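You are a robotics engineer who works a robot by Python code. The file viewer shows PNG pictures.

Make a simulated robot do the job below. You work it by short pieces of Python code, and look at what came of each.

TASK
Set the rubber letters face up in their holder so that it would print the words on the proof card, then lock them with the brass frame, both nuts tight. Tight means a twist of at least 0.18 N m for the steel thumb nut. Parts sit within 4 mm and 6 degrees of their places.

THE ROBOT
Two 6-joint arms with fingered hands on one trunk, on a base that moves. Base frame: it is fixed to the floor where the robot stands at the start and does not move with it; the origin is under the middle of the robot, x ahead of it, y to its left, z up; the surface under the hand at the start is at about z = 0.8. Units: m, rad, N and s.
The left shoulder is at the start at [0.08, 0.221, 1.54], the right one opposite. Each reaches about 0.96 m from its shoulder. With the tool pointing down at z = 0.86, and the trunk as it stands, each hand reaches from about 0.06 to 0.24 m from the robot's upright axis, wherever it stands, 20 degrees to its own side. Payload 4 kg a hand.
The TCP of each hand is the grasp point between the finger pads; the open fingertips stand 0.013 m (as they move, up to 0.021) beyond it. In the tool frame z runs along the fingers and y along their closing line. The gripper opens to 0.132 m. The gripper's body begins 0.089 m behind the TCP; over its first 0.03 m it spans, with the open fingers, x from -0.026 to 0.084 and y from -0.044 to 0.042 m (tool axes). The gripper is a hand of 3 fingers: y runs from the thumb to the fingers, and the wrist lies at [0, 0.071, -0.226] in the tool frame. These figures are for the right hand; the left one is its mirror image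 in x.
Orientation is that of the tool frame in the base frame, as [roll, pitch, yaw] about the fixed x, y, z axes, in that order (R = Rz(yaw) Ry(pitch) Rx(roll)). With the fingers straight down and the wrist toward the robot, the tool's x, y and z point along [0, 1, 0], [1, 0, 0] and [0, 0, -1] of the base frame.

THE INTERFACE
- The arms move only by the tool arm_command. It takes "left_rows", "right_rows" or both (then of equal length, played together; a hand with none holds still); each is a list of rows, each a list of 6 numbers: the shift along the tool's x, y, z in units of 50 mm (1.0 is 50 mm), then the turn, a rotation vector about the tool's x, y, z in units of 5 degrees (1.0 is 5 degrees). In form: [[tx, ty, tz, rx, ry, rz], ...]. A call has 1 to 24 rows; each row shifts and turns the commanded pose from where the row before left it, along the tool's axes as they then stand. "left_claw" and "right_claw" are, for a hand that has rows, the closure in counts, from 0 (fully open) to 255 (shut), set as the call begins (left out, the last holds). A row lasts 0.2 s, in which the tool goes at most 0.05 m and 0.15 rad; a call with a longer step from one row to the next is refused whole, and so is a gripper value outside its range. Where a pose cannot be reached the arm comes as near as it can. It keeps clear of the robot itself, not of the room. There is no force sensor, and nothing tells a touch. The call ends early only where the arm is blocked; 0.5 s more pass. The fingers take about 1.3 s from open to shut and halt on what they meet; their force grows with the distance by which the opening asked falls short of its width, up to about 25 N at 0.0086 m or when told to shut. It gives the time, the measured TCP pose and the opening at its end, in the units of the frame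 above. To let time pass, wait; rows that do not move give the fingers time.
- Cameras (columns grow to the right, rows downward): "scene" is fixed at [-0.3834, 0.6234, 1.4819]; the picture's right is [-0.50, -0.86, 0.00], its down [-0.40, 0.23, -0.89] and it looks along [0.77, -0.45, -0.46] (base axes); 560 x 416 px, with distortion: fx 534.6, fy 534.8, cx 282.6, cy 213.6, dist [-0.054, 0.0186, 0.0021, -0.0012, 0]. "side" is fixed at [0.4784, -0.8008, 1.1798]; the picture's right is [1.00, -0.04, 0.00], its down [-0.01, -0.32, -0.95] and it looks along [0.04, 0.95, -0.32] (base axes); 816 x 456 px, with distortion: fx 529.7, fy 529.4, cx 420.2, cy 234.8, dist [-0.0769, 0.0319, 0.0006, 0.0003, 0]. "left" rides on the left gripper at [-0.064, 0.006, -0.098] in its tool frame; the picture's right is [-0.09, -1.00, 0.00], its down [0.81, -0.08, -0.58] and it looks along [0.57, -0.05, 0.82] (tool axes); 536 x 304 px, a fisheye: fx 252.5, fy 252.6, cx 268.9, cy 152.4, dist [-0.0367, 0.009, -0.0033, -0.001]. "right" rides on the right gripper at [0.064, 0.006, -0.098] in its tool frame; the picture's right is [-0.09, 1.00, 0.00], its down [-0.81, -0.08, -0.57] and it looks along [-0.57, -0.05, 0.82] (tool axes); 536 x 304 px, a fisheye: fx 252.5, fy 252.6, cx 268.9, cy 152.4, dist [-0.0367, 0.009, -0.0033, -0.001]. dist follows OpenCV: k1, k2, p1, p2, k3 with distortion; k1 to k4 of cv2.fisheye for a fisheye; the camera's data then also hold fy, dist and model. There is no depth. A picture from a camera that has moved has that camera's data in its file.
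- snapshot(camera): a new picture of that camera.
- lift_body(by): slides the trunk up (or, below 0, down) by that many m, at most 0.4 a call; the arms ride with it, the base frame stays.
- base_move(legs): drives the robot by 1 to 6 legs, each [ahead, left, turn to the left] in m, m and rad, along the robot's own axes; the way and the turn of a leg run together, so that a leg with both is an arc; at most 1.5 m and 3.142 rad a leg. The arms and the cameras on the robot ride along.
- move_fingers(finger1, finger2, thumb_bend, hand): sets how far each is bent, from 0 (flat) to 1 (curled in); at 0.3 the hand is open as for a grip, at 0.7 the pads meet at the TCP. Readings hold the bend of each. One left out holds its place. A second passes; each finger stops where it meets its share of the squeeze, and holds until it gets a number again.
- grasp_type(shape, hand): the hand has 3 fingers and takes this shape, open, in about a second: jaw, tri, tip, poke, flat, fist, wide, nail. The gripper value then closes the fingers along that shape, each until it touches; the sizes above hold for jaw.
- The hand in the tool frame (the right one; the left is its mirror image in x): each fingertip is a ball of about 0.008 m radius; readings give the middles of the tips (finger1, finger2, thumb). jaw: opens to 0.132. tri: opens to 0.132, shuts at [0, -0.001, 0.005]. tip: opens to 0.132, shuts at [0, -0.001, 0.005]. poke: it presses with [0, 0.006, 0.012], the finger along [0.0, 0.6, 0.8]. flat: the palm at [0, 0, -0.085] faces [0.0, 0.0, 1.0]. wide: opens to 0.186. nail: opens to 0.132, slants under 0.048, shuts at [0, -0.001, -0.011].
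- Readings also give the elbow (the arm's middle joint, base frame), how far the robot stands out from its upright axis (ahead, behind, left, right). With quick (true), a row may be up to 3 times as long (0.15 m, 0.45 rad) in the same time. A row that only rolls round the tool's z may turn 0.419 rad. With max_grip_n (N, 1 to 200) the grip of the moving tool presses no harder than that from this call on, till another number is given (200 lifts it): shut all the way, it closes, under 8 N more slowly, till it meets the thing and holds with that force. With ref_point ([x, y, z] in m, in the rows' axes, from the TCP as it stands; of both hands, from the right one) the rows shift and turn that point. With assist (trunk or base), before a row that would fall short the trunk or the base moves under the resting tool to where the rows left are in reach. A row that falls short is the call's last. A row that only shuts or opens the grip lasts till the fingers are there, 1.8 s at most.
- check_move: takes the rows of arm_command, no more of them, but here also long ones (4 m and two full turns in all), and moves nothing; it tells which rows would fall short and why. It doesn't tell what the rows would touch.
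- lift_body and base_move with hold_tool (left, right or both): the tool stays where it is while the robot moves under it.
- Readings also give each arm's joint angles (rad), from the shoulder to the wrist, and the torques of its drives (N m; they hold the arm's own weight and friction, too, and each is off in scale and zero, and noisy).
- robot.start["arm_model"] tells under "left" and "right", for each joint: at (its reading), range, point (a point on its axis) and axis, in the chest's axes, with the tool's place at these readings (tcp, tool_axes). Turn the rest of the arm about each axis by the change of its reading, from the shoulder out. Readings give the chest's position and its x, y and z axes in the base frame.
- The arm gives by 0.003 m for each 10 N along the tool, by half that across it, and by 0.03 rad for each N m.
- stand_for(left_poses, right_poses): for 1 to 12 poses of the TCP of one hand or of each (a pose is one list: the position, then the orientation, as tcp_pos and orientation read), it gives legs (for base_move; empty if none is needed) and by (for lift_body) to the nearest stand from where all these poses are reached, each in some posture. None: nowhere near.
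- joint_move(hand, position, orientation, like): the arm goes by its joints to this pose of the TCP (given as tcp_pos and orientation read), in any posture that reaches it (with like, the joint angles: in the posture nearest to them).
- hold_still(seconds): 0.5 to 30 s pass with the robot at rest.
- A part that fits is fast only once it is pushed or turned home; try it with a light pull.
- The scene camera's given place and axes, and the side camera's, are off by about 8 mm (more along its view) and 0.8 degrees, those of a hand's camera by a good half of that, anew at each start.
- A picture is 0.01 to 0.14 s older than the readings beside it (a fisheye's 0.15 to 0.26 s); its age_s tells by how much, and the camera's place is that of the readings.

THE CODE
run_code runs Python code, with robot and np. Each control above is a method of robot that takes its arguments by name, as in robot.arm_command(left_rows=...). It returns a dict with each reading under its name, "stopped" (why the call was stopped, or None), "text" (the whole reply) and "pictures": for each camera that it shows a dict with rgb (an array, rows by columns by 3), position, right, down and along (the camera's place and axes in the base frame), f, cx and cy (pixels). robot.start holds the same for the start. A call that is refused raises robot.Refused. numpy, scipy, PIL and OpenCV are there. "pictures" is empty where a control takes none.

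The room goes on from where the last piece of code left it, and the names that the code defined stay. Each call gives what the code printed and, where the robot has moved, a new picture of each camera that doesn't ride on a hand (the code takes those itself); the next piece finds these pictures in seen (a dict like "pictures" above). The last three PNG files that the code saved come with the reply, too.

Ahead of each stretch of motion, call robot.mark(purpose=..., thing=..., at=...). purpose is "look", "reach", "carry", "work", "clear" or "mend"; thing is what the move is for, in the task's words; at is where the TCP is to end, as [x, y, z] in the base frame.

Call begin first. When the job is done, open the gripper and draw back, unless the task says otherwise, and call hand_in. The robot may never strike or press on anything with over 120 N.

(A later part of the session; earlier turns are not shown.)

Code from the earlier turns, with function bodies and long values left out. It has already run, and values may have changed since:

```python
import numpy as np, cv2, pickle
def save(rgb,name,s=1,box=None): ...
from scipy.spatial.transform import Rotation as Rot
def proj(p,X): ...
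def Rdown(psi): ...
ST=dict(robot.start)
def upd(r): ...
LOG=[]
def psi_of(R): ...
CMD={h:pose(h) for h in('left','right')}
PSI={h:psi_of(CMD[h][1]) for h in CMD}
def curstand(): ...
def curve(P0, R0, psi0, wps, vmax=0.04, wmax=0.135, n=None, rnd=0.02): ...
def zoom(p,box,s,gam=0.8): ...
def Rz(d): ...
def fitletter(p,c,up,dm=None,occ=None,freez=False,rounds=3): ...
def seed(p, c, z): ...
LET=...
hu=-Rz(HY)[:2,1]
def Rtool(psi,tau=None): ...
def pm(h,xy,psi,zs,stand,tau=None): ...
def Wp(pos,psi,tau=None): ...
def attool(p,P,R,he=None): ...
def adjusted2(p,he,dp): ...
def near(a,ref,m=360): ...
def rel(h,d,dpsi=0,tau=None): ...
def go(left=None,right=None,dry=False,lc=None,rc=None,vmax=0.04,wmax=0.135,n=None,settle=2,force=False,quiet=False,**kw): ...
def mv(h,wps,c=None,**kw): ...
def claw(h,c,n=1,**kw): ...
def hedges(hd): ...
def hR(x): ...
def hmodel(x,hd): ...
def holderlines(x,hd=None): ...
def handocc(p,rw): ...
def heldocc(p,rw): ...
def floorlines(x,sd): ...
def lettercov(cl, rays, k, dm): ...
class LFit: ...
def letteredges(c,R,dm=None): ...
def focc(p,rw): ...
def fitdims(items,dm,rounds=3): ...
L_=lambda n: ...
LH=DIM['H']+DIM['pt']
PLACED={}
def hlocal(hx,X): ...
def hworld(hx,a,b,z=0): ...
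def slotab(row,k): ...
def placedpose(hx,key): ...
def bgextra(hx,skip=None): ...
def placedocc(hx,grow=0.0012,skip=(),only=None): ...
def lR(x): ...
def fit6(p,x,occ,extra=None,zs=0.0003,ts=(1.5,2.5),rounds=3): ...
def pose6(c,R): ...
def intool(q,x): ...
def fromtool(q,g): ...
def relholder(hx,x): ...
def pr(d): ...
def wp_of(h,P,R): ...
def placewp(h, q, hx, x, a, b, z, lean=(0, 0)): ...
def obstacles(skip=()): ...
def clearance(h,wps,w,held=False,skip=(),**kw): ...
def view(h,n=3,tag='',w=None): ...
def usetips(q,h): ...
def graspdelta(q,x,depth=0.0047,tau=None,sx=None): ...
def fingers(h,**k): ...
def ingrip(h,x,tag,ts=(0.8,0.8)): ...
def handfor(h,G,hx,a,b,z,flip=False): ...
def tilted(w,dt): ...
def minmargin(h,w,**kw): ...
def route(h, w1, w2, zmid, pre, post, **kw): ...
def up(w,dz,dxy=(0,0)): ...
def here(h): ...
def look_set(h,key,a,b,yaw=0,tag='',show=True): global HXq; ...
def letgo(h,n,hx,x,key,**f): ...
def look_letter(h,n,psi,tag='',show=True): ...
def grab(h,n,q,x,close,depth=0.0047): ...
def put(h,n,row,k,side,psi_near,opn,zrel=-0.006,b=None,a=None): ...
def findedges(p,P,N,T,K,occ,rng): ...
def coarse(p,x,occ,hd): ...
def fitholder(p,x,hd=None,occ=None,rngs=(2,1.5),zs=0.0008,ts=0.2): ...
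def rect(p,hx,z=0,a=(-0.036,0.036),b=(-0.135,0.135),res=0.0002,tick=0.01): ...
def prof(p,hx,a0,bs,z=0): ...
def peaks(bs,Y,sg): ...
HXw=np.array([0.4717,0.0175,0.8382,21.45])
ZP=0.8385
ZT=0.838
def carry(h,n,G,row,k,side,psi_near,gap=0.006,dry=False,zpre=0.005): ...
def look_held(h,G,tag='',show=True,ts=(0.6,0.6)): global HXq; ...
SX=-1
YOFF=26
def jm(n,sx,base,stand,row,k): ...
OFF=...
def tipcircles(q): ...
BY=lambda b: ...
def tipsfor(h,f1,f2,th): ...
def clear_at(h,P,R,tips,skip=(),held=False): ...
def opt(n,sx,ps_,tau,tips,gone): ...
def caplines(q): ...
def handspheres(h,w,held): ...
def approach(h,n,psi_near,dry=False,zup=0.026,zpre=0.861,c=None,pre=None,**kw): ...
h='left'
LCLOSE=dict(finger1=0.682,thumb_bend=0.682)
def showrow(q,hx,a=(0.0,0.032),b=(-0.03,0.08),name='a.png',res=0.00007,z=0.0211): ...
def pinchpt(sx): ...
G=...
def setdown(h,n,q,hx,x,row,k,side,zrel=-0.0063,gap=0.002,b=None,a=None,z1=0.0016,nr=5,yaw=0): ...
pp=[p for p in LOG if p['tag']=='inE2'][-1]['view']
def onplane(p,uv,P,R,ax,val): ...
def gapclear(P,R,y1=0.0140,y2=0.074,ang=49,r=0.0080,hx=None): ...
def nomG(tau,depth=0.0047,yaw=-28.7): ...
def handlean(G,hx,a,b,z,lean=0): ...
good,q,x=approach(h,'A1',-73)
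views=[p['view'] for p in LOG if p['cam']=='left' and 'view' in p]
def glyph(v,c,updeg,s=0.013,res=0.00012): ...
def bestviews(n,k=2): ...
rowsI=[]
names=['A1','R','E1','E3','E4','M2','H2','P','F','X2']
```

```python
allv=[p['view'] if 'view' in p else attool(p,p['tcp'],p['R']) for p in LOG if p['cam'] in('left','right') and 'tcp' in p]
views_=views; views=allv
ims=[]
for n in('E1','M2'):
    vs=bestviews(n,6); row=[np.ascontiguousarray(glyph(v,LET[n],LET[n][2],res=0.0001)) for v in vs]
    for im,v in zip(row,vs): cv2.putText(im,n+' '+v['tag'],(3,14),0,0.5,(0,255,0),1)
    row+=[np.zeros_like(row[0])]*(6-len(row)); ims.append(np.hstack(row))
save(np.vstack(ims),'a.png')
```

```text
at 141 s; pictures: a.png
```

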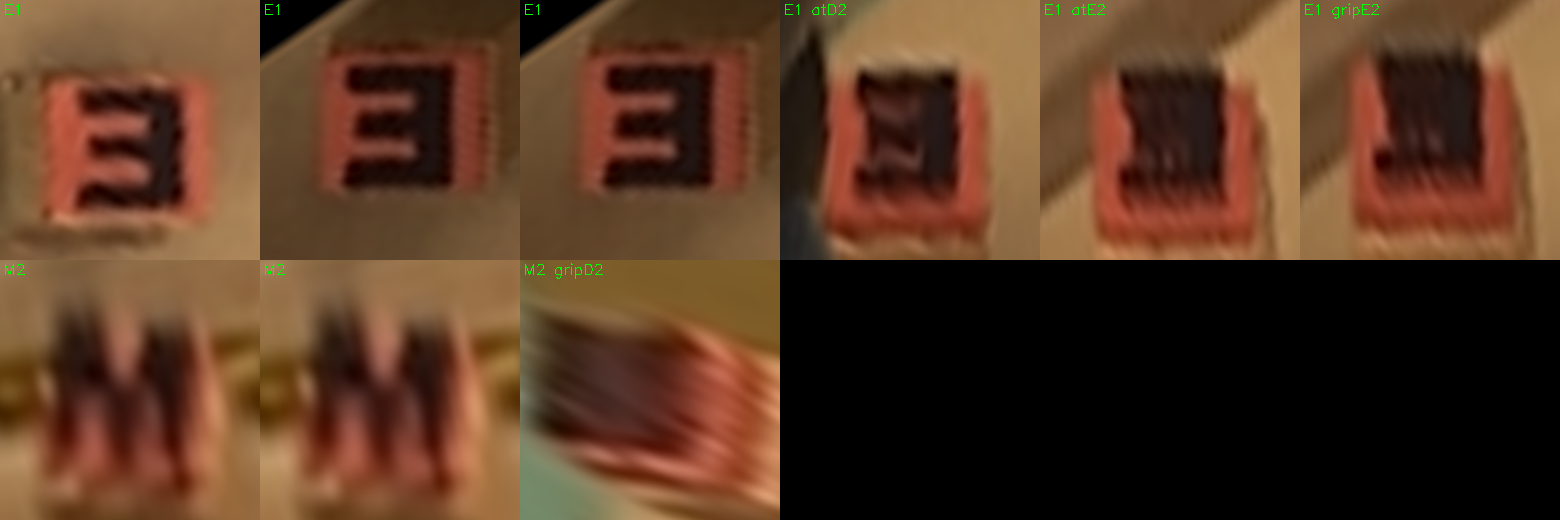

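```python
def capclear(P,R,C,r,hx=None,skip=()):
    hx=HXw if hx is None else hx; X=P+C@R.T; m=9
    for key in PLACED:
        if key in skip: continue
        c,Ro=placedpose(hx,key); L=(X-c)@Ro
        for lo,hi in(((-.00725,-.0086,-.028),(.00725,.0086,-.0023)),((-.0067,-.0078,-.0023),(.0067,.0078,0.0005))):
            m=min(m,np.linalg.norm(np.maximum(np.maximum(np.array(lo)-L,L-np.array(hi)),0),axis=1).min()-r)
    return round(float(m)*1000,1)
def thumbC(y=-0.0125,ang=35):
    t=np.linspace(0,0.024,25); return np.c_[0*t,y-t*np.sin(np.radians(ang)),0.0042-t*np.cos(np.radians(ang))]
def fingC(y=0.014,ang=49,x=-0.012):
    t=np.linspace(0,0.024,25); return np.c_[0*t+x,y+t*np.sin(np.radians(ang)),0.0052-t*np.cos(np.radians(ang))]
def handlean(G,hx,a,b,z,lean=0,flip=False):
    Rl=hR(hx)@Rot.from_rotvec([0,np.radians(lean),0]).as_matrix()@(Rz(180) if flip else np.eye(3)); R=Rl@G[1].T
    return hworld(hx,a,b,z)+Rl[:,2]*LH-R@G[0],R
for tau in(2,0,-2,-4):
  for lean in(0,-2,-4):
    print('tau',tau,'lean',lean,[(z,capclear(*handlean(nomG(tau),HXw,-0.0163,0.0625,z/1000,lean,True),thumbC(),0.009)) for z in(-2,-3,-4,-5)])
xy=hworld(HXw,-0.016,0.063,0)[:2]
print([(tau,round(pm(h,xy,-130,(0.86,0.89),curstand(),tau),3),round(pm(h,LET['A1'][:2],-75,(0.838,0.87),curstand(),tau),3)) for tau in(0,-4,-8)])
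```

```text
tau 2 lean 0 [(-2, -0.7), (-3, -1.2), (-4, -1.8), (-5, -2.3)]
tau 2 lean -2 [(-2, 0.5), (-3, -0.0), (-4, -0.6), (-5, -1.1)]
tau 2 lean -4 [(-2, 1.7), (-3, 1.2), (-4, 0.7), (-5, 0.2)]
tau 0 lean 0 [(-2, -0.2), (-3, -0.7), (-4, -1.3), (-5, -1.8)]
tau 0 lean -2 [(-2, 1.0), (-3, 0.5), (-4, -0.0), (-5, -0.5)]
tau 0 lean -4 [(-2, 2.1), (-3, 1.7), (-4, 1.2), (-5, 0.7)]
tau -2 lean 0 [(-2, 0.2), (-3, -0.3), (-4, -0.8), (-5, -1.3)]
tau -2 lean -2 [(-2, 1.4), (-3, 0.9), (-4, 0.5), (-5, 0.0)]
tau -2 lean -4 [(-2, 2.5), (-3, 2.1), (-4, 1.7), (-5, 1.2)]
tau -4 lean 0 [(-2, 0.7), (-3, 0.2), (-4, -0.3), (-5, -0.7)]
tau -4 lean -2 [(-2, 1.8), (-3, 1.4), (-4, 0.9), (-5, 0.5)]
tau -4 lean -4 [(-2, 2.9), (-3, 2.5), (-4, 2.1), (-5, 1.7)]
[(0, np.float64(0.482), np.float64(0.059)), (-4, np.float64(0.454), -9), (-8, np.float64(0.424), -9)]
at 141 s; pictures: none, as the robot has not moved
```

```python
TAU=0.5
LET['A1']=(LET['A1'][0],LET['A1'][1],79.2)
G=grab(h,'A1',q,x,LCLOSE)
def carry(h,n,G,row,k,side,psi_near,gap=0.006,dry=False,zpre=0.005,lean=0,a=None):
    a_,b=slotab(row,k); a=a_ if a is None else a; flip=abs(near(psi_near-21.4,0))>90
    P,R=handlean(G,HXw,a,b+side*gap,zpre,lean,flip); P=P-OFF[h]; psi=near(psi_of(R),psi_near); wf=(P,psi,Rot.from_matrix(Rdown(psi).T@R).as_rotvec())
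    w=route(h,up(here(h),0.037),up(wf,0.027,-hu*side*0.003),0.897,[],[wf])
    cl=clearance(h,w,0.009,True,skip=(n,)); t=mv(h,w,dry=True); print(cl,t)
    if dry or 'fall short' in t or cl[0][1]<2: return w
    robot.mark(purpose='carry',thing='rubber letter %s to its place in the %s slot'%(n[0],'far' if row==0 else 'near'),at=P.round(4).tolist())
    mv(h,w,settle=3); LET.pop(n,None); return w
w=carry(h,'A1',G,1,7,1,-130,gap=0.0,lean=-4,a=-0.0165,dry=True)
print(hu)
```

```text
left t 142.1 at [0.533  0.0712 0.8375] err mm [ 0.7 -1.  -0.1] deg [ 0.31 -0.03 -0.11] w 0.0256 cz 1.5761
before closing [-0.3 -0.8 -0.2] 0.8388 2.57
fingers t 143.4 [[-0.0122, 0.0132, 0.0061], [0.0117, 0.0328, 0.0053], [-0.0004, -0.0125, 0.004]] [0.67, 0.55, 0.67] None
grip [-5.6  -0.2  -0.74] yaw in hand -29.2 lean [-0.8  0.2] 2.5
route margin 0.13 lean 0 bulge 0.000
left rows 10 least margin 0.216 joint 5 row 2 jump 0.21 end [-0.84 -0.02  0.    1.38 -0.74 -1.48 -1.29] min q4 0.69
[('holder', 4.6, 59), ((0, 7), 6.8, 59), ((0, 6), 9.0, 37), ((0, 5), 10.4, 29)] every row is in reach
[ 0.36487678 -0.93105582]
at 143 s; pictures: scene, side, b.png
```

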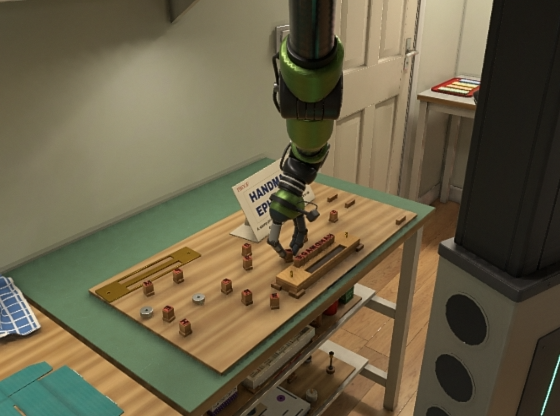

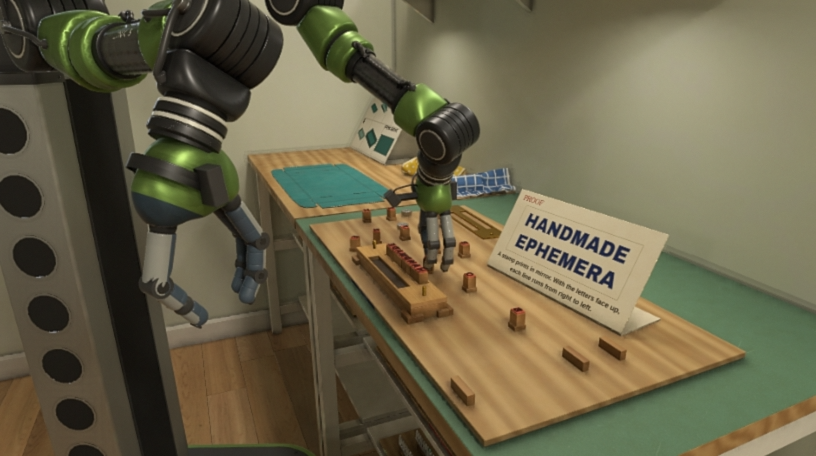

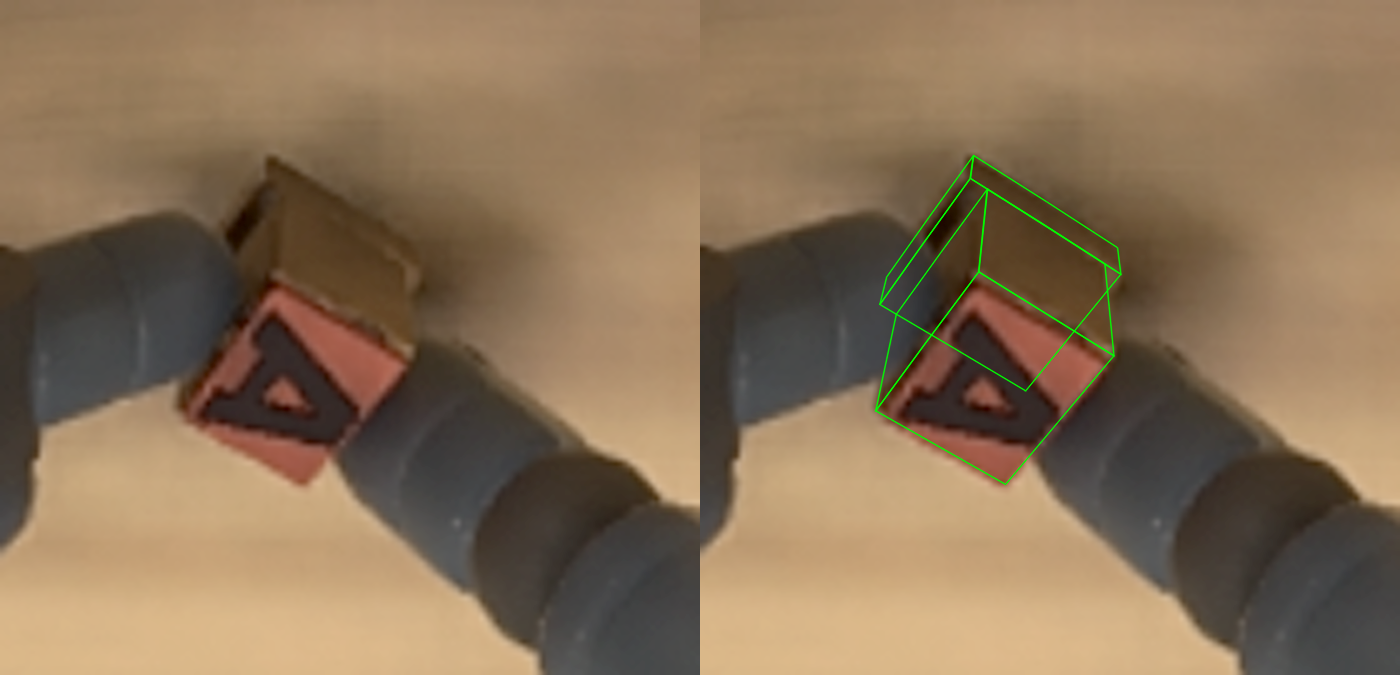

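```python
def carry(h,n,G,row,k,side,psi_near,gap=0.006,dry=False,zpre=0.005,lean=0,a=None,zmid=0.902,z1=0.042,z2=0.030):
    a_,b=slotab(row,k); a=a_ if a is None else a; flip=abs(near(psi_near-21.4,0))>90
    P,R=handlean(G,HXw,a,b+side*gap,zpre,lean,flip); P=P-OFF[h]; psi=near(psi_of(R),psi_near); wf=(P,psi,Rot.from_matrix(Rdown(psi).T@R).as_rotvec())
    w=route(h,up(here(h),z1),up(wf,z2,-hu*side*0.003),zmid,[],[wf])
    cl=clearance(h,w,0.009,True,skip=(n,)); t=mv(h,w,dry=True); print(cl,t)
    if dry or 'fall short' in t or cl[0][1]<2: return w
    robot.mark(purpose='carry',thing='rubber letter %s to its place in the %s slot'%(n[0],'far' if row==0 else 'near'),at=P.round(4).tolist())
    mv(h,w,settle=3); LET.pop(n,None); return w
w=carry(h,'A1',G,1,7,1,-130,gap=0.0,lean=-4,a=-0.0165)
if 'A1' not in LET:
    q,hx,x=look_held(h,G,'placeA1'); print((intool(q,x)[0]*1000).round(2),ST['left_fingertips'])
```

```text
route margin 0.13 lean 0 bulge 0.000
left rows 10 least margin 0.200 joint 5 row 2 jump 0.22 end [-0.84 -0.02  0.    1.38 -0.74 -1.48 -1.29] min q4 0.69
[('holder', 4.6, 59), ((0, 7), 6.8, 59), ((0, 6), 11.1, 59), ((0, 5), 15.0, 29)] every row is in reach
left t 146.3 at [0.4369 0.0656 0.8708] err mm [ 2.3 -1.2  0.1] deg [0.18 0.12 0.01] w 0.0131 cz 1.5768
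holder [ 0.4716  0.0172  0.8385 21.2241 -0.3214  0.0547] 87 0.11
pred {'top': [-18.02, 62.69, 33.15], 'foot': [-16.05, 62.91, 5.12], 'yaw': 0.2, 'lean': [-4.0, -0.4]}
fit  {'top': [-18.85, 62.23, 33.35], 'foot': [-16.85, 62.17, 5.32], 'yaw': 1.8, 'lean': [-4.1, 0.1]} 2.9
[-5.59  0.74 -0.99] [[-0.0122, 0.0132, 0.0061], [0.0117, 0.0328, 0.0053], [0.0002, -0.0121, 0.0039]]
at 146 s; pictures: scene, side, a.png
```

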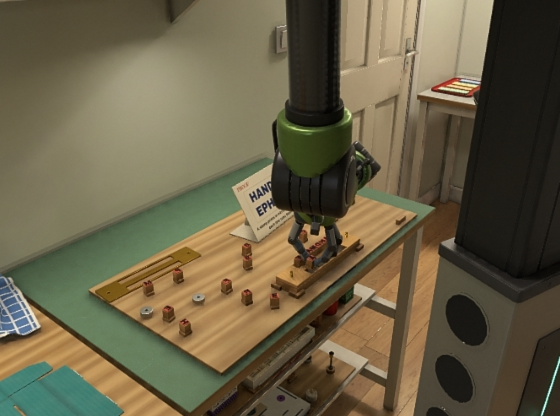

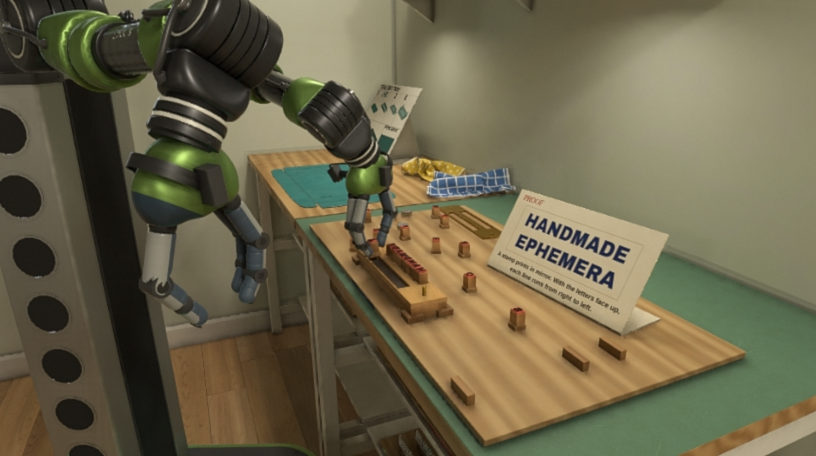

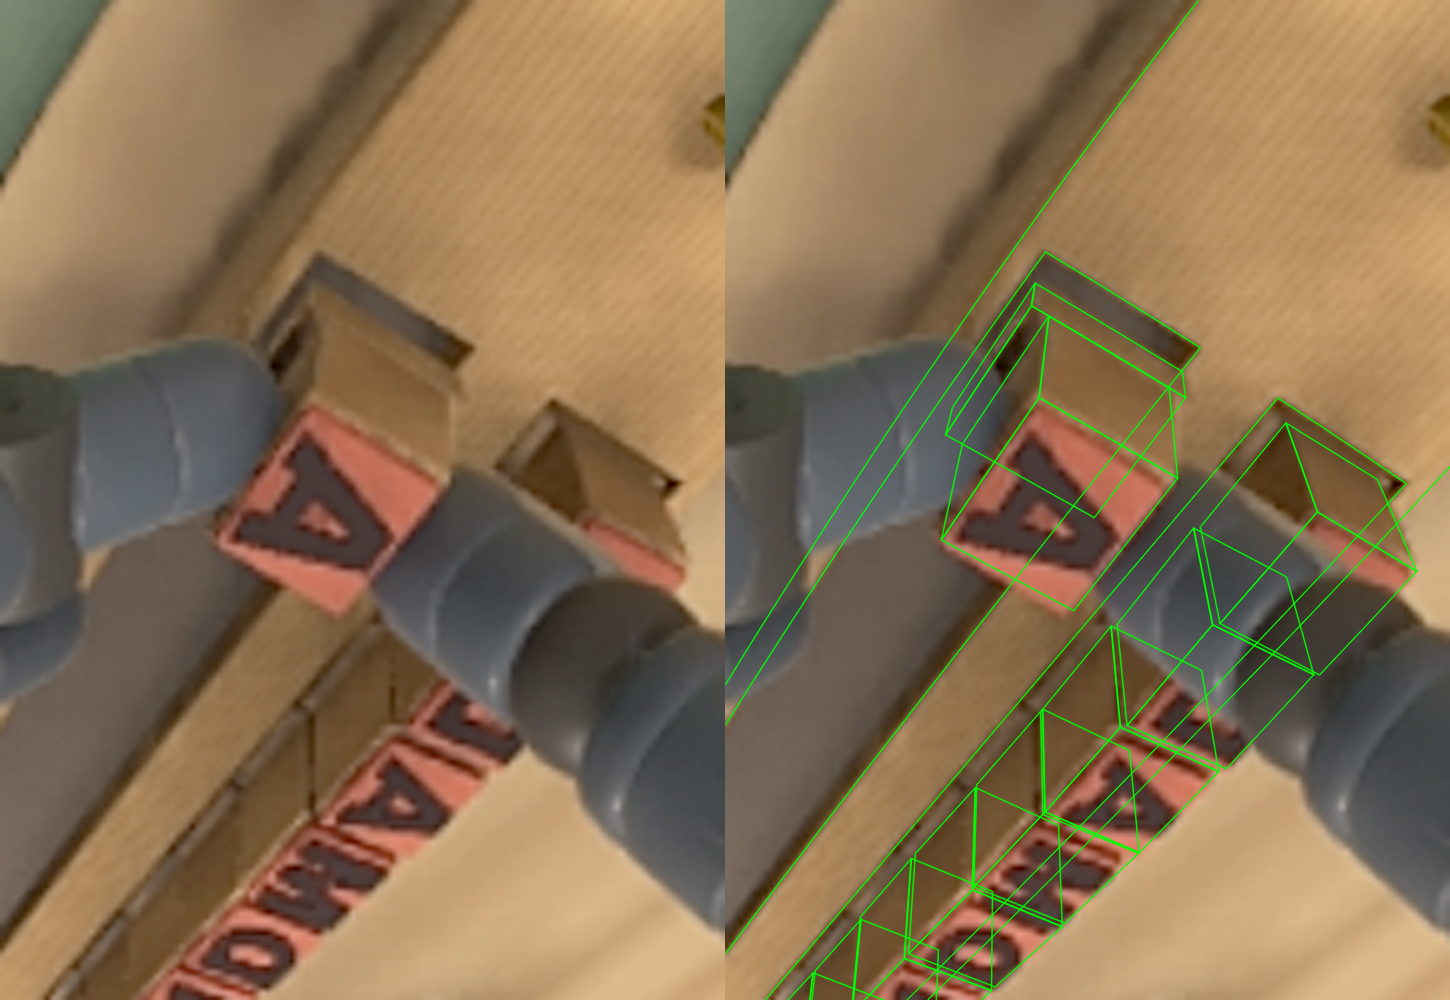

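```python
def setdown(h,n,q,hx,x,row,k,side,zrel=-0.0063,gap=0.002,b=None,a=None,z1=0.0016,nr=5,lean=0,dry=False):
    a_,b_=slotab(row,k); a=a_ if a is None else a
    L=(lean,0)
    w=[placewp(h,q,hx,x,a,b+side*gap,z1,L),placewp(h,q,hx,x,a,b+side*gap*0.8,max(-0.002,zrel+0.001),L),placewp(h,q,hx,x,a,b,zrel,L)]
    P=w[-1][0]+q['tcp']-q['cmd'][0]; R=Rdown(w[-1][1])@Rot.from_rotvec(w[-1][2]).as_matrix(); T=np.array(ST[h+'_fingertips'])
    cl=(capclear(P,R,thumbC(T[2,1]),0.009,hx),capclear(P,R,fingC(T[0,1]+0.0005),0.008,hx),capclear(P,R,fingC(T[1,1],np.interp(T[1,1],[0.014,0.033,0.074],[49,35,-8]),0.012),0.008,hx))
    print('clearance thumb, finger, idle',cl)
    if dry or min(cl)<0.5: return False,q,hx,x
    robot.mark(purpose='carry',thing='rubber letter %s into the slot'%n[0],at=w[-1][0].round(4).tolist())
    mv(h,w,n=nr,settle=3)
    q1,hx1,x1=look_held(h,intool(q,x),'in'+n); d=relholder(hx1,x1)
    ok=abs(d['foot'][0]-a)<0.0012 and abs(d['foot'][1]-b)<0.0012 and abs(d['foot'][2]-zrel)<0.0012 and np.abs(d['lean']-[lean,0]).max()<2.5
    print('target',round(a*1000,1),round(b*1000,1),'OK' if ok else 'CHECK'); return ok,q1,hx1,x1
ok,q,hx,x=setdown(h,'A1',q,hx,x,1,7,-1,-0.0032,gap=0.0005,b=0.0627,a=-0.0161,lean=-4,nr=4)
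```

```text
clearance thumb, finger, idle (2.1, 33.1, 38.8)
left t 147.7 at [0.4389 0.0651 0.8632] err mm [ 3.8 -2.2  1. ] deg [0.07 0.05 0.24] w 0.0131 cz 1.5768
holder [ 0.4719  0.0165  0.8385 21.1452 -0.1721  0.0488] 84 0.1
pred {'top': [-17.36, 62.66, 25.09], 'foot': [-15.4, 62.56, -2.94], 'yaw': 0.2, 'lean': [-4.0, 0.2]}
fit  {'top': [-17.63, 62.9, 25.29], 'foot': [-15.68, 62.4, -2.74], 'yaw': 0.6, 'lean': [-4.0, 1.0]} 3.05
target -16.1 62.7 OK
at 148 s; pictures: scene, side, a.png
```

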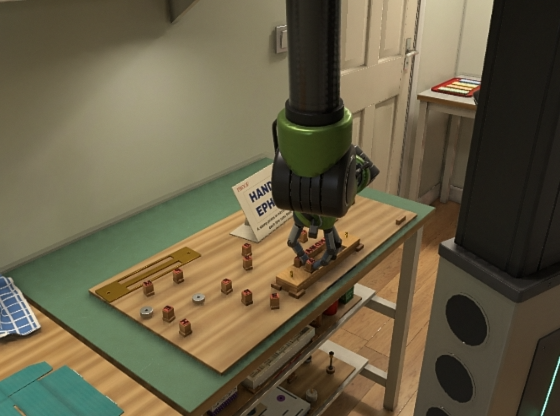

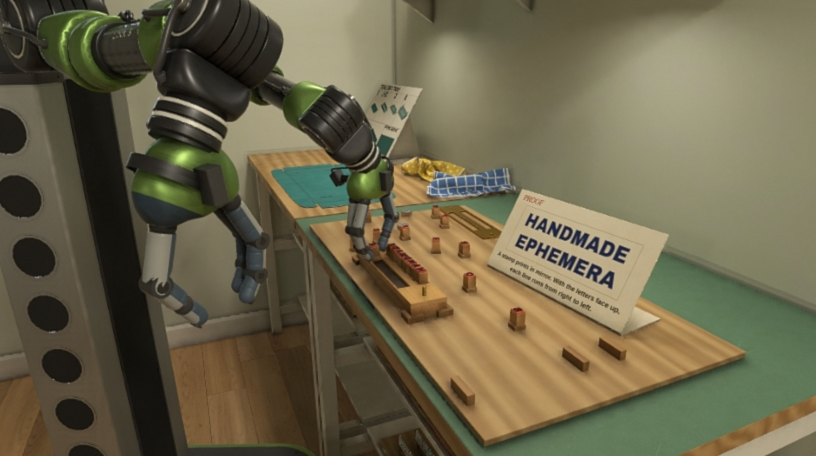

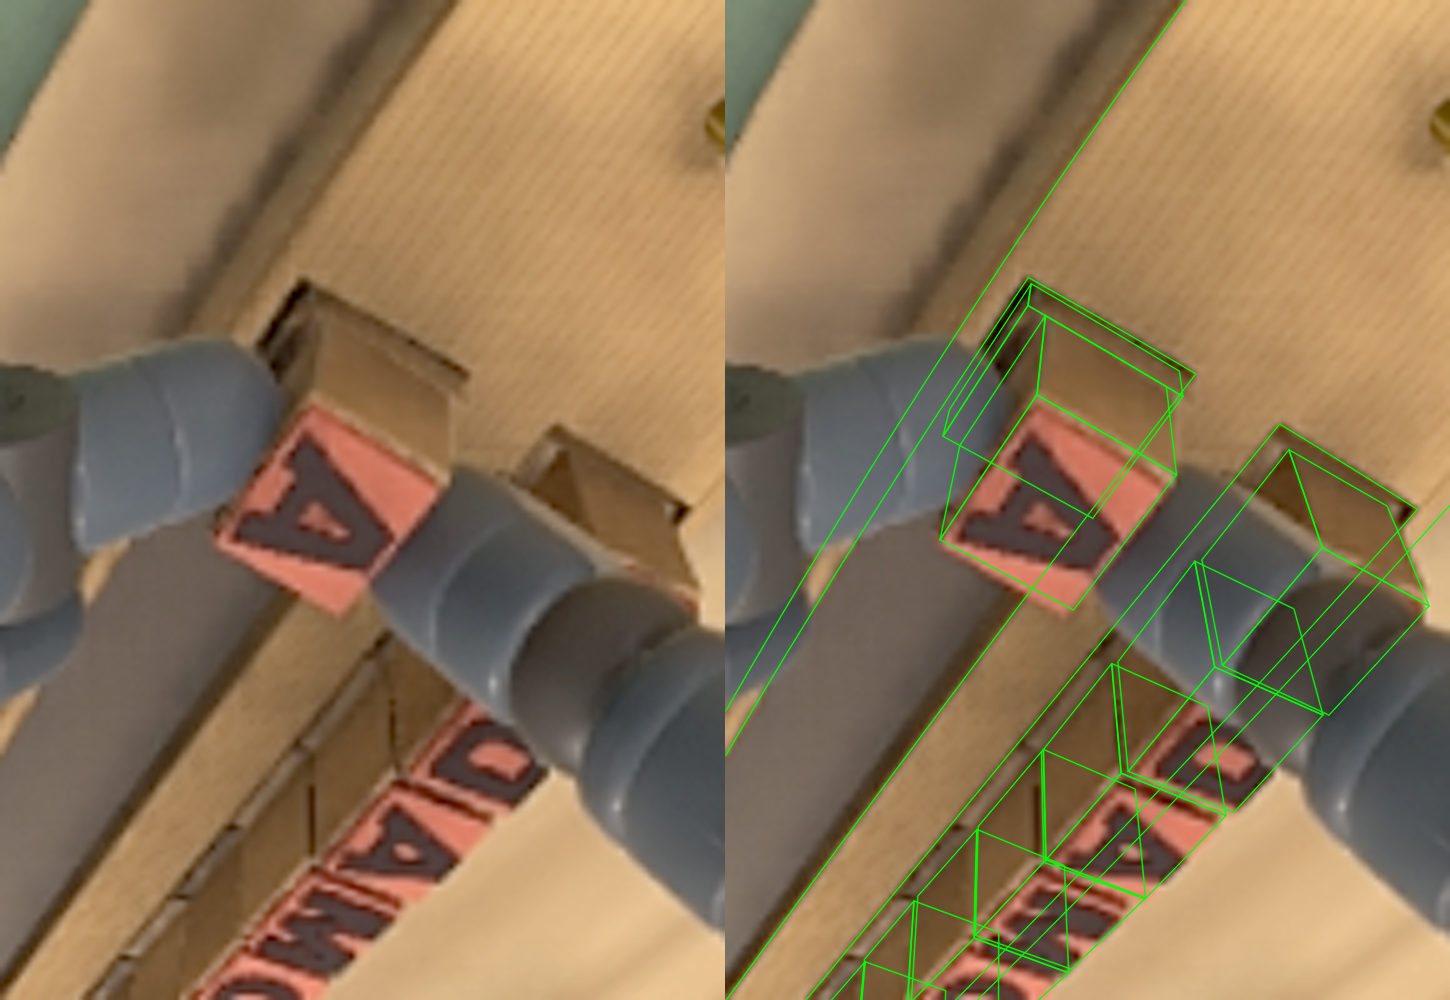

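```python
q,hx,x=letgo(h,'A1',hx,x,(1,7),finger1=0.61,thumb_bend=0.673,finger2=0.31)
```

```text
fingers t 149.1 [[-0.0119, 0.0224, 0.0053], [0.0121, 0.0547, 0.0063], [-0.0002, -0.0135, 0.0037]] [0.61, 0.42, 0.66] None
set (1, 7) {'top': [-16.07, 61.74, 20.99], 'foot': [-16.0, 61.58, -7.11], 'yaw': -0.0, 'lean': [-0.1, 0.3]} 2.98
at 149 s; pictures: scene, side, b.png
```

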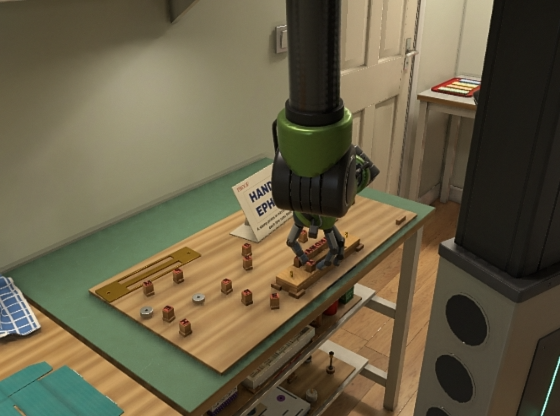

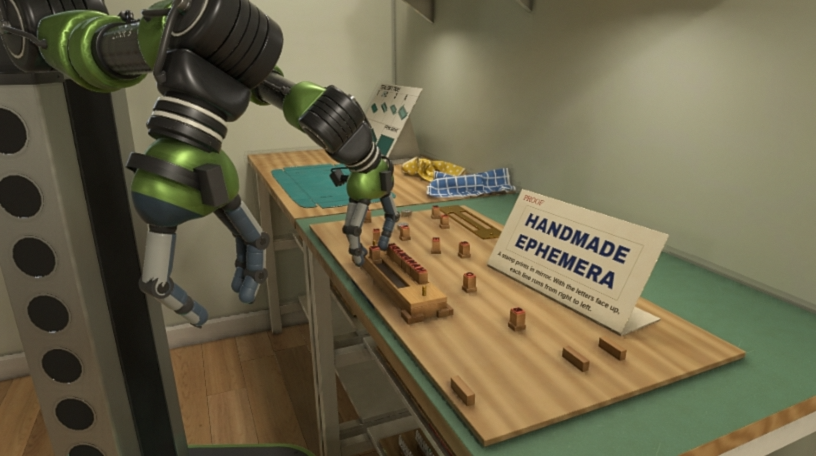

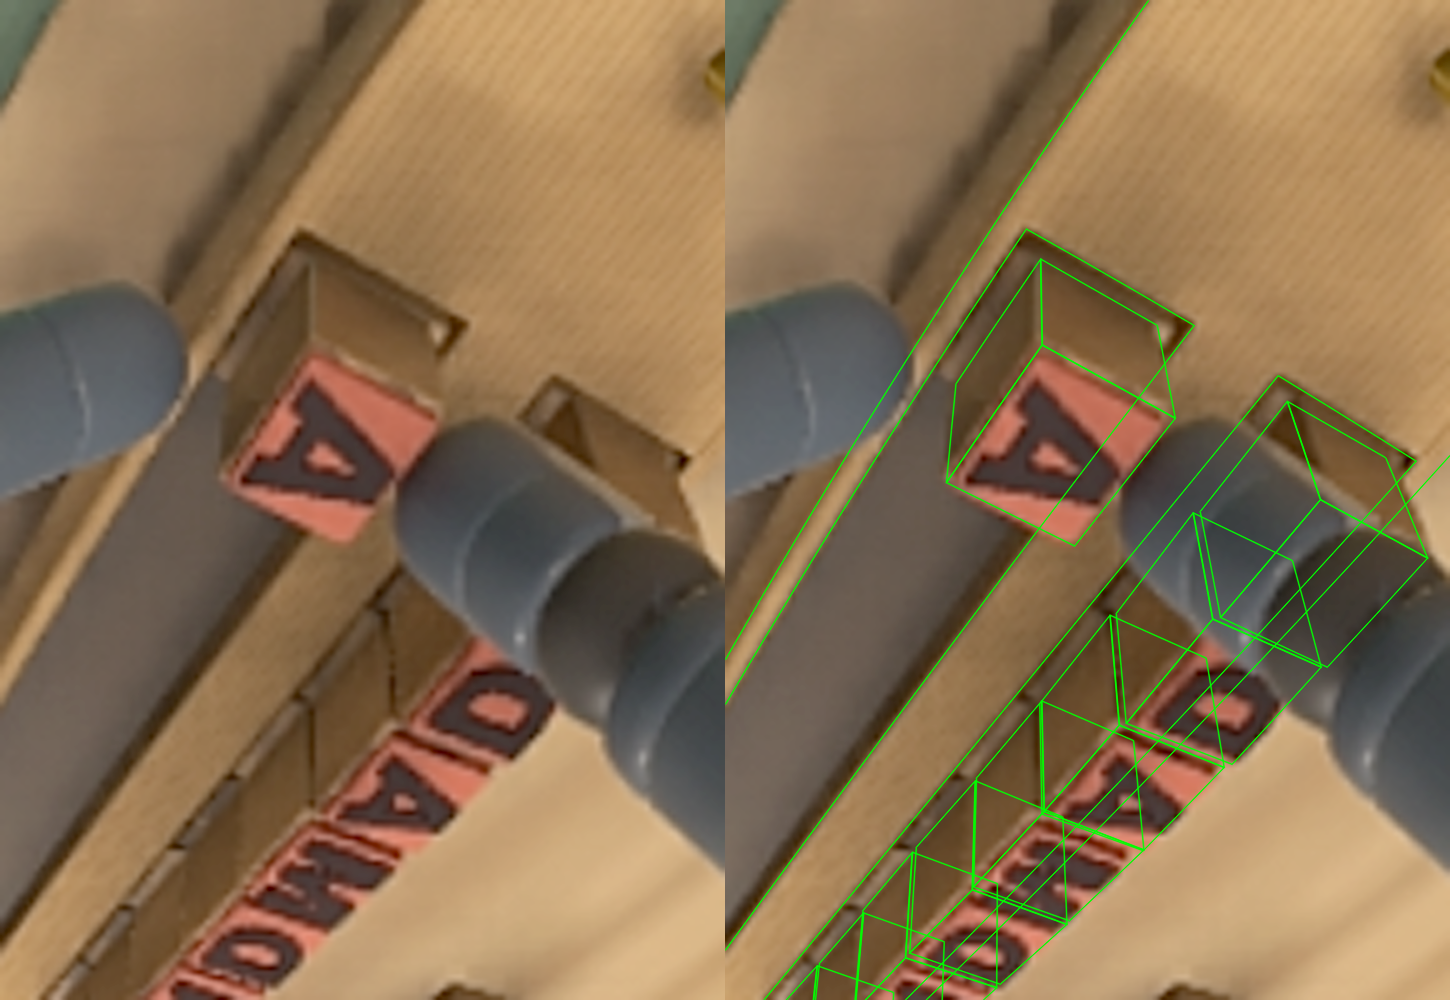

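```python
r=robot.snapshot(camera='left'); print(r.get('left_bend'),r.get('left_fingertips'))
if r.get('left_fingertips') is None: ST['left_fingertips'][1]=[0.012,0.0725,0.005]
else: upd(r)
def grab(h,n,q,x,close,depth=0.0047,mingap=0.0008):
    d,dp_=graspdelta(q,x,depth); R=Rtool(PSI[h]+dp_); T=np.array(ST[h+'_fingertips'])
    nrm=np.array([np.sin(np.radians(YOFF))*SX,np.cos(np.radians(YOFF)),0]); act=0 if (SX>0)==(h=='right') else 1
    gF=(T[act]-pinchpt(SX))@nrm-0.00725-0.00775; gT=(pinchpt(SX)-T[2])@nrm-0.00725-0.0088
    nw=R@nrm; nw[2]=0; sd=(gT-gF)/2; sf=max(0,mingap-gF)-max(0,mingap-gT)
    if min(gF,gT)>0.003: sd=0
    print('gaps finger, thumb',round(gF*1000,1),round(gT*1000,1))
    at=(CMD[h][0]+d+nw*sf).round(4).tolist()
    w=[rel(h,d*[1,1,0.35]+nw*sd,dp_),rel(h,d*[1,1,0.9]+nw*sd,dp_),rel(h,d+nw*sf,dp_)] if sd else [rel(h,d*[1,1,0.45],dp_),rel(h,d,dp_)]
    off=q['tcp']-q['cmd'][0]; cl=[clear_at(h,v[0]+off,R,T,skip=(n,))[0] for v in w]; print(cl)
    if min(c[1] for c in cl)<1.5: raise Exception('too tight')
    robot.mark(purpose='reach',thing='rubber letter '+n[0],at=at)
    mv(h,w,n=4 if sd else 3,settle=1)
    q1=usetips(view(h,1,'at'+n),h); x1,e,L=fitletter(q1,seed(q1,x,ZP),x[3],occ=focc,freez=True); t=q1['R'].T@graspdelta(q1,x1,depth)[0]
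    print('before closing',(t*1000).round(1),round(x1[2],4),round(e,2))
    if e>4.2 or np.abs(t[:2]).max()>0.003: save(zoom(q1,(0,0,536,304),2.7),'a.png'); raise Exception('letter not between the fingers')
    robot.mark(purpose='work',thing='rubber letter %s (grip)'%n[0],at=at)
    fingers(h,**close)
    return ingrip(h,np.r_[x1[:3],x[3]],'grip'+n)
TAU=6.0
good,q,x=approach(h,'R',31,zup=0.022)
```

```text
None None
route margin 0.07 lean 8 bulge 0.000
left rows 24 least margin 0.068 joint 5 row 16 jump 0.10 end [-0.06 -0.09  0.    1.45  0.34 -1.85  0.61] min q4 1.41
[((1, 7), -2.3, 0), ((0, 7), 4.2, 0), ((0, 6), 9.5, 0), ('R', 10.9, 59)] every row is in reach
at 149 s; pictures: scene, side
```

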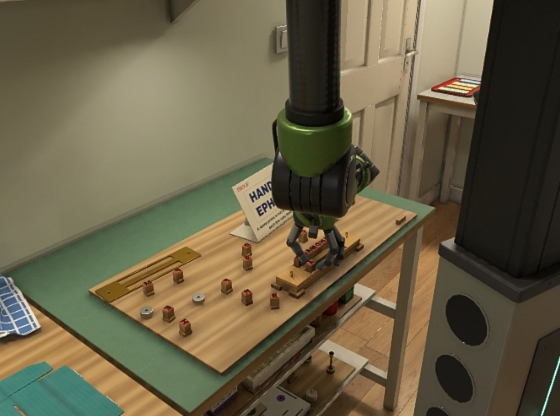

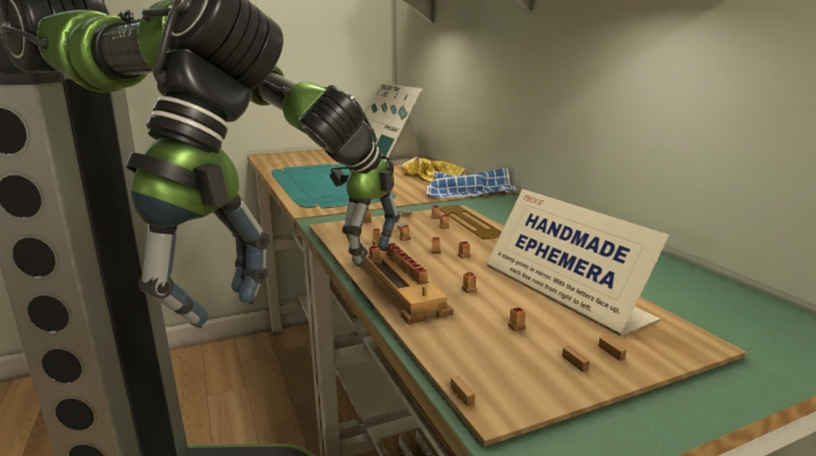

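```python
def clearance(h,wps,w,held=False,skip=(),i0=0,**kw):
    C,r=handspheres(h,w,held); out={}; O=obstacles(skip)
    for i,(P,R) in enumerate(curve(*CMD[h],PSI[h],wps,kw.get('vmax',0.04),kw.get('wmax',0.135),60)):
        if i<i0: continue
        X=P+OFF[h]+C@R.T
        for n,c,Ro,hs in O:
            d=(np.linalg.norm(np.maximum(np.abs((X-c)@Ro)-hs,0),axis=1)-r).min()
            if d<out.get(n,(9,))[0]: out[n]=(d,i)
    return [(n,round(float(d)*1000,1),i) for n,(d,i) in sorted(out.items(),key=lambda x:x[1][0])[:4]]
ha=hR(HXw)[:2,0]
def approach(h,n,psi_near,dry=False,zup=0.024,zpre=0.861,da=0.002,zmid=0.882,**kw):
    x=LET[n]; psi=near(x[2]-SX*YOFF,psi_near,180); R=Rtool(psi)
    P=np.r_[x[:2],ZT-0.0047]-R@pinchpt(SX)-OFF[h]; P[2]=zpre-OFF[h][2]
    wf=Wp(P,psi)
    w=route(h,up(here(h),zup,ha*da),up(wf,0.012),zmid,[],[wf])
    cl=clearance(h,w,0.028,i0=2); t=mv(h,w,dry=True); print(cl,t)
    if dry or 'fall short' in t or cl[0][1]<0: return False,None,None
    robot.mark(purpose='reach',thing='rubber letter '+n[0],at=P.round(4).tolist())
    mv(h,w,settle=3,**kw)
    return look_letter(h,n,psi+SX*YOFF,'pre'+n)
good,q,x=approach(h,'R',31)
print(ST['left_fingertips'],ST['left_bend'])
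```

```text
route margin 0.06 lean 8 bulge 0.000
left rows 24 least margin 0.064 joint 5 row 16 jump 0.10 end [-0.06 -0.09  0.    1.45  0.34 -1.85  0.61] min q4 1.41
[('R', 9.9, 59), ((1, 7), 12.5, 11), ((0, 7), 14.1, 4), ('stud', 14.8, 18)] every row is in reach
left t 155.4 at [0.4241 0.2327 0.8615] err mm [ 0.6 -0.8  1.3] deg [ 0.13 -0.11  0.24] w 0.0242 cz 1.5768
R [0.4313 0.228  0.8385 3.8007] res 2.51 vs map mm [-0.3  1. ] -1.2 delta [  1.1   0.5 -23.4] -1.3
[[-0.0119, 0.0224, 0.0053], [0.0119, 0.0721, 0.0054], [0.0001, -0.0151, 0.0037]] [0.61, 0.31, 0.67]
at 155 s; pictures: scene, side, a.png
```

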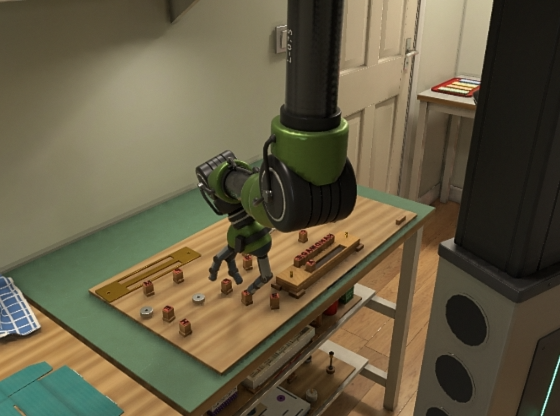

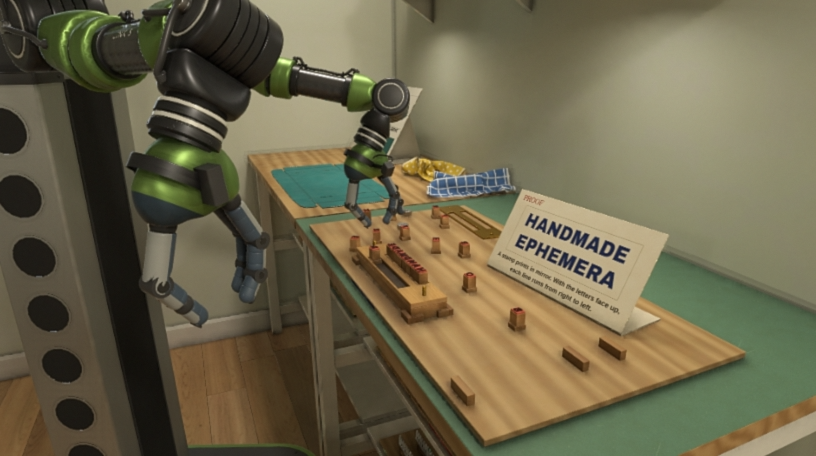

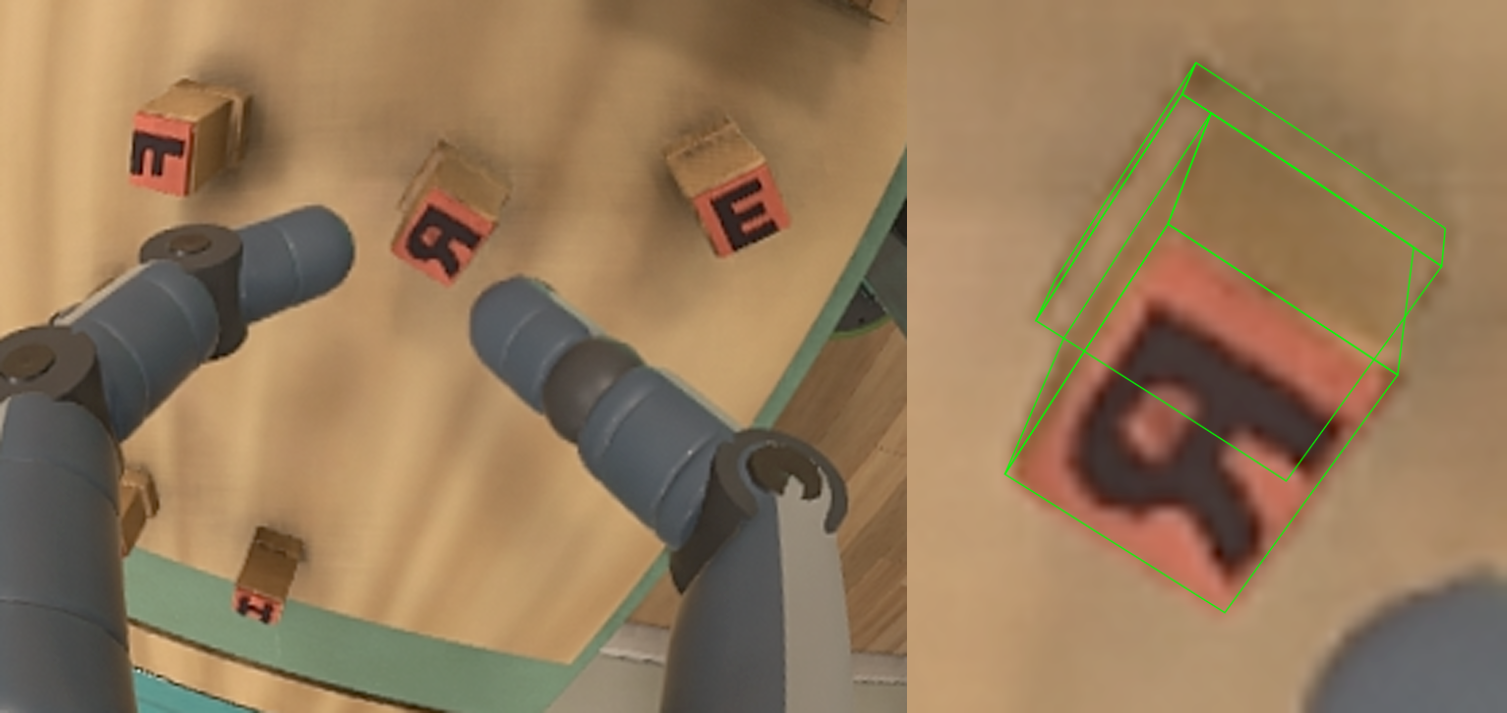

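```python
G=grab(h,'R',q,x,LCLOSE)
w=carry(h,'R',G,1,6,-1,50,gap=0.006,lean=-2,a=-0.0162,zmid=0.895,z1=0.038)
if 'R' not in LET:
    q,hx,x=look_held(h,G,'placeR'); print((intool(q,x)[0]*1000).round(2),ST['left_fingertips'])
```

```text
gaps finger, thumb 6.3 1.6
[('F', 21.0, 5), ('F', 16.2, 5), ('F', 13.6, 2)]
left t 156.7 at [0.4268 0.2336 0.8371] err mm [ 2.2 -0.4  0.3] deg [ 0.1  -0.06  0.06] w 0.0242 cz 1.5768
before closing [-1.2 -1.  -0.5] 0.8394 2.48
fingers t 158.1 [[-0.0119, 0.0118, 0.006], [0.0119, 0.0721, 0.0054], [0.0004, -0.0139, 0.0047]] [0.67, 0.31, 0.67] None
grip [-6.83 -0.11 -1.34] yaw in hand -27.2 lean [-0.1 -1.3] 2.55
route margin 0.11 lean 0 bulge 0.000
left rows 8 least margin 0.117 joint 5 row 1 jump 0.16 end [-0.53  0.04  0.    1.34  0.57 -1.51  1.3 ] min q4 1.34
[('holder', 4.9, 59), ((1, 7), 5.4, 59), ((0, 6), 5.6, 59), ((0, 5), 6.4, 59)] every row is in reach
left t 160.5 at [0.4368 0.0517 0.8688] err mm [ 2.4 -1.2 -0.7] deg [ 0.38 -0.14 -0.04] w 0.0129 cz 1.5768
holder [ 0.4717  0.0169  0.8388 21.207  -0.035   0.0205] 42 0.2
pred {'top': [-17.1, 39.12, 31.89], 'foot': [-16.05, 39.21, 3.81], 'yaw': 0.2, 'lean': [-2.2, -0.2]}
fit  {'top': [-16.55, 39.51, 32.13], 'foot': [-15.69, 39.0, 4.05], 'yaw': -2.2, 'lean': [-1.7, 1.0]} 2.8
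[-6.73  0.59 -1.5 ] [[-0.0116, 0.013, 0.006], [0.0119, 0.0721, 0.0054], [0.0001, -0.0129, 0.0035]]
at 161 s; pictures: scene, side, b.png, a.png
```

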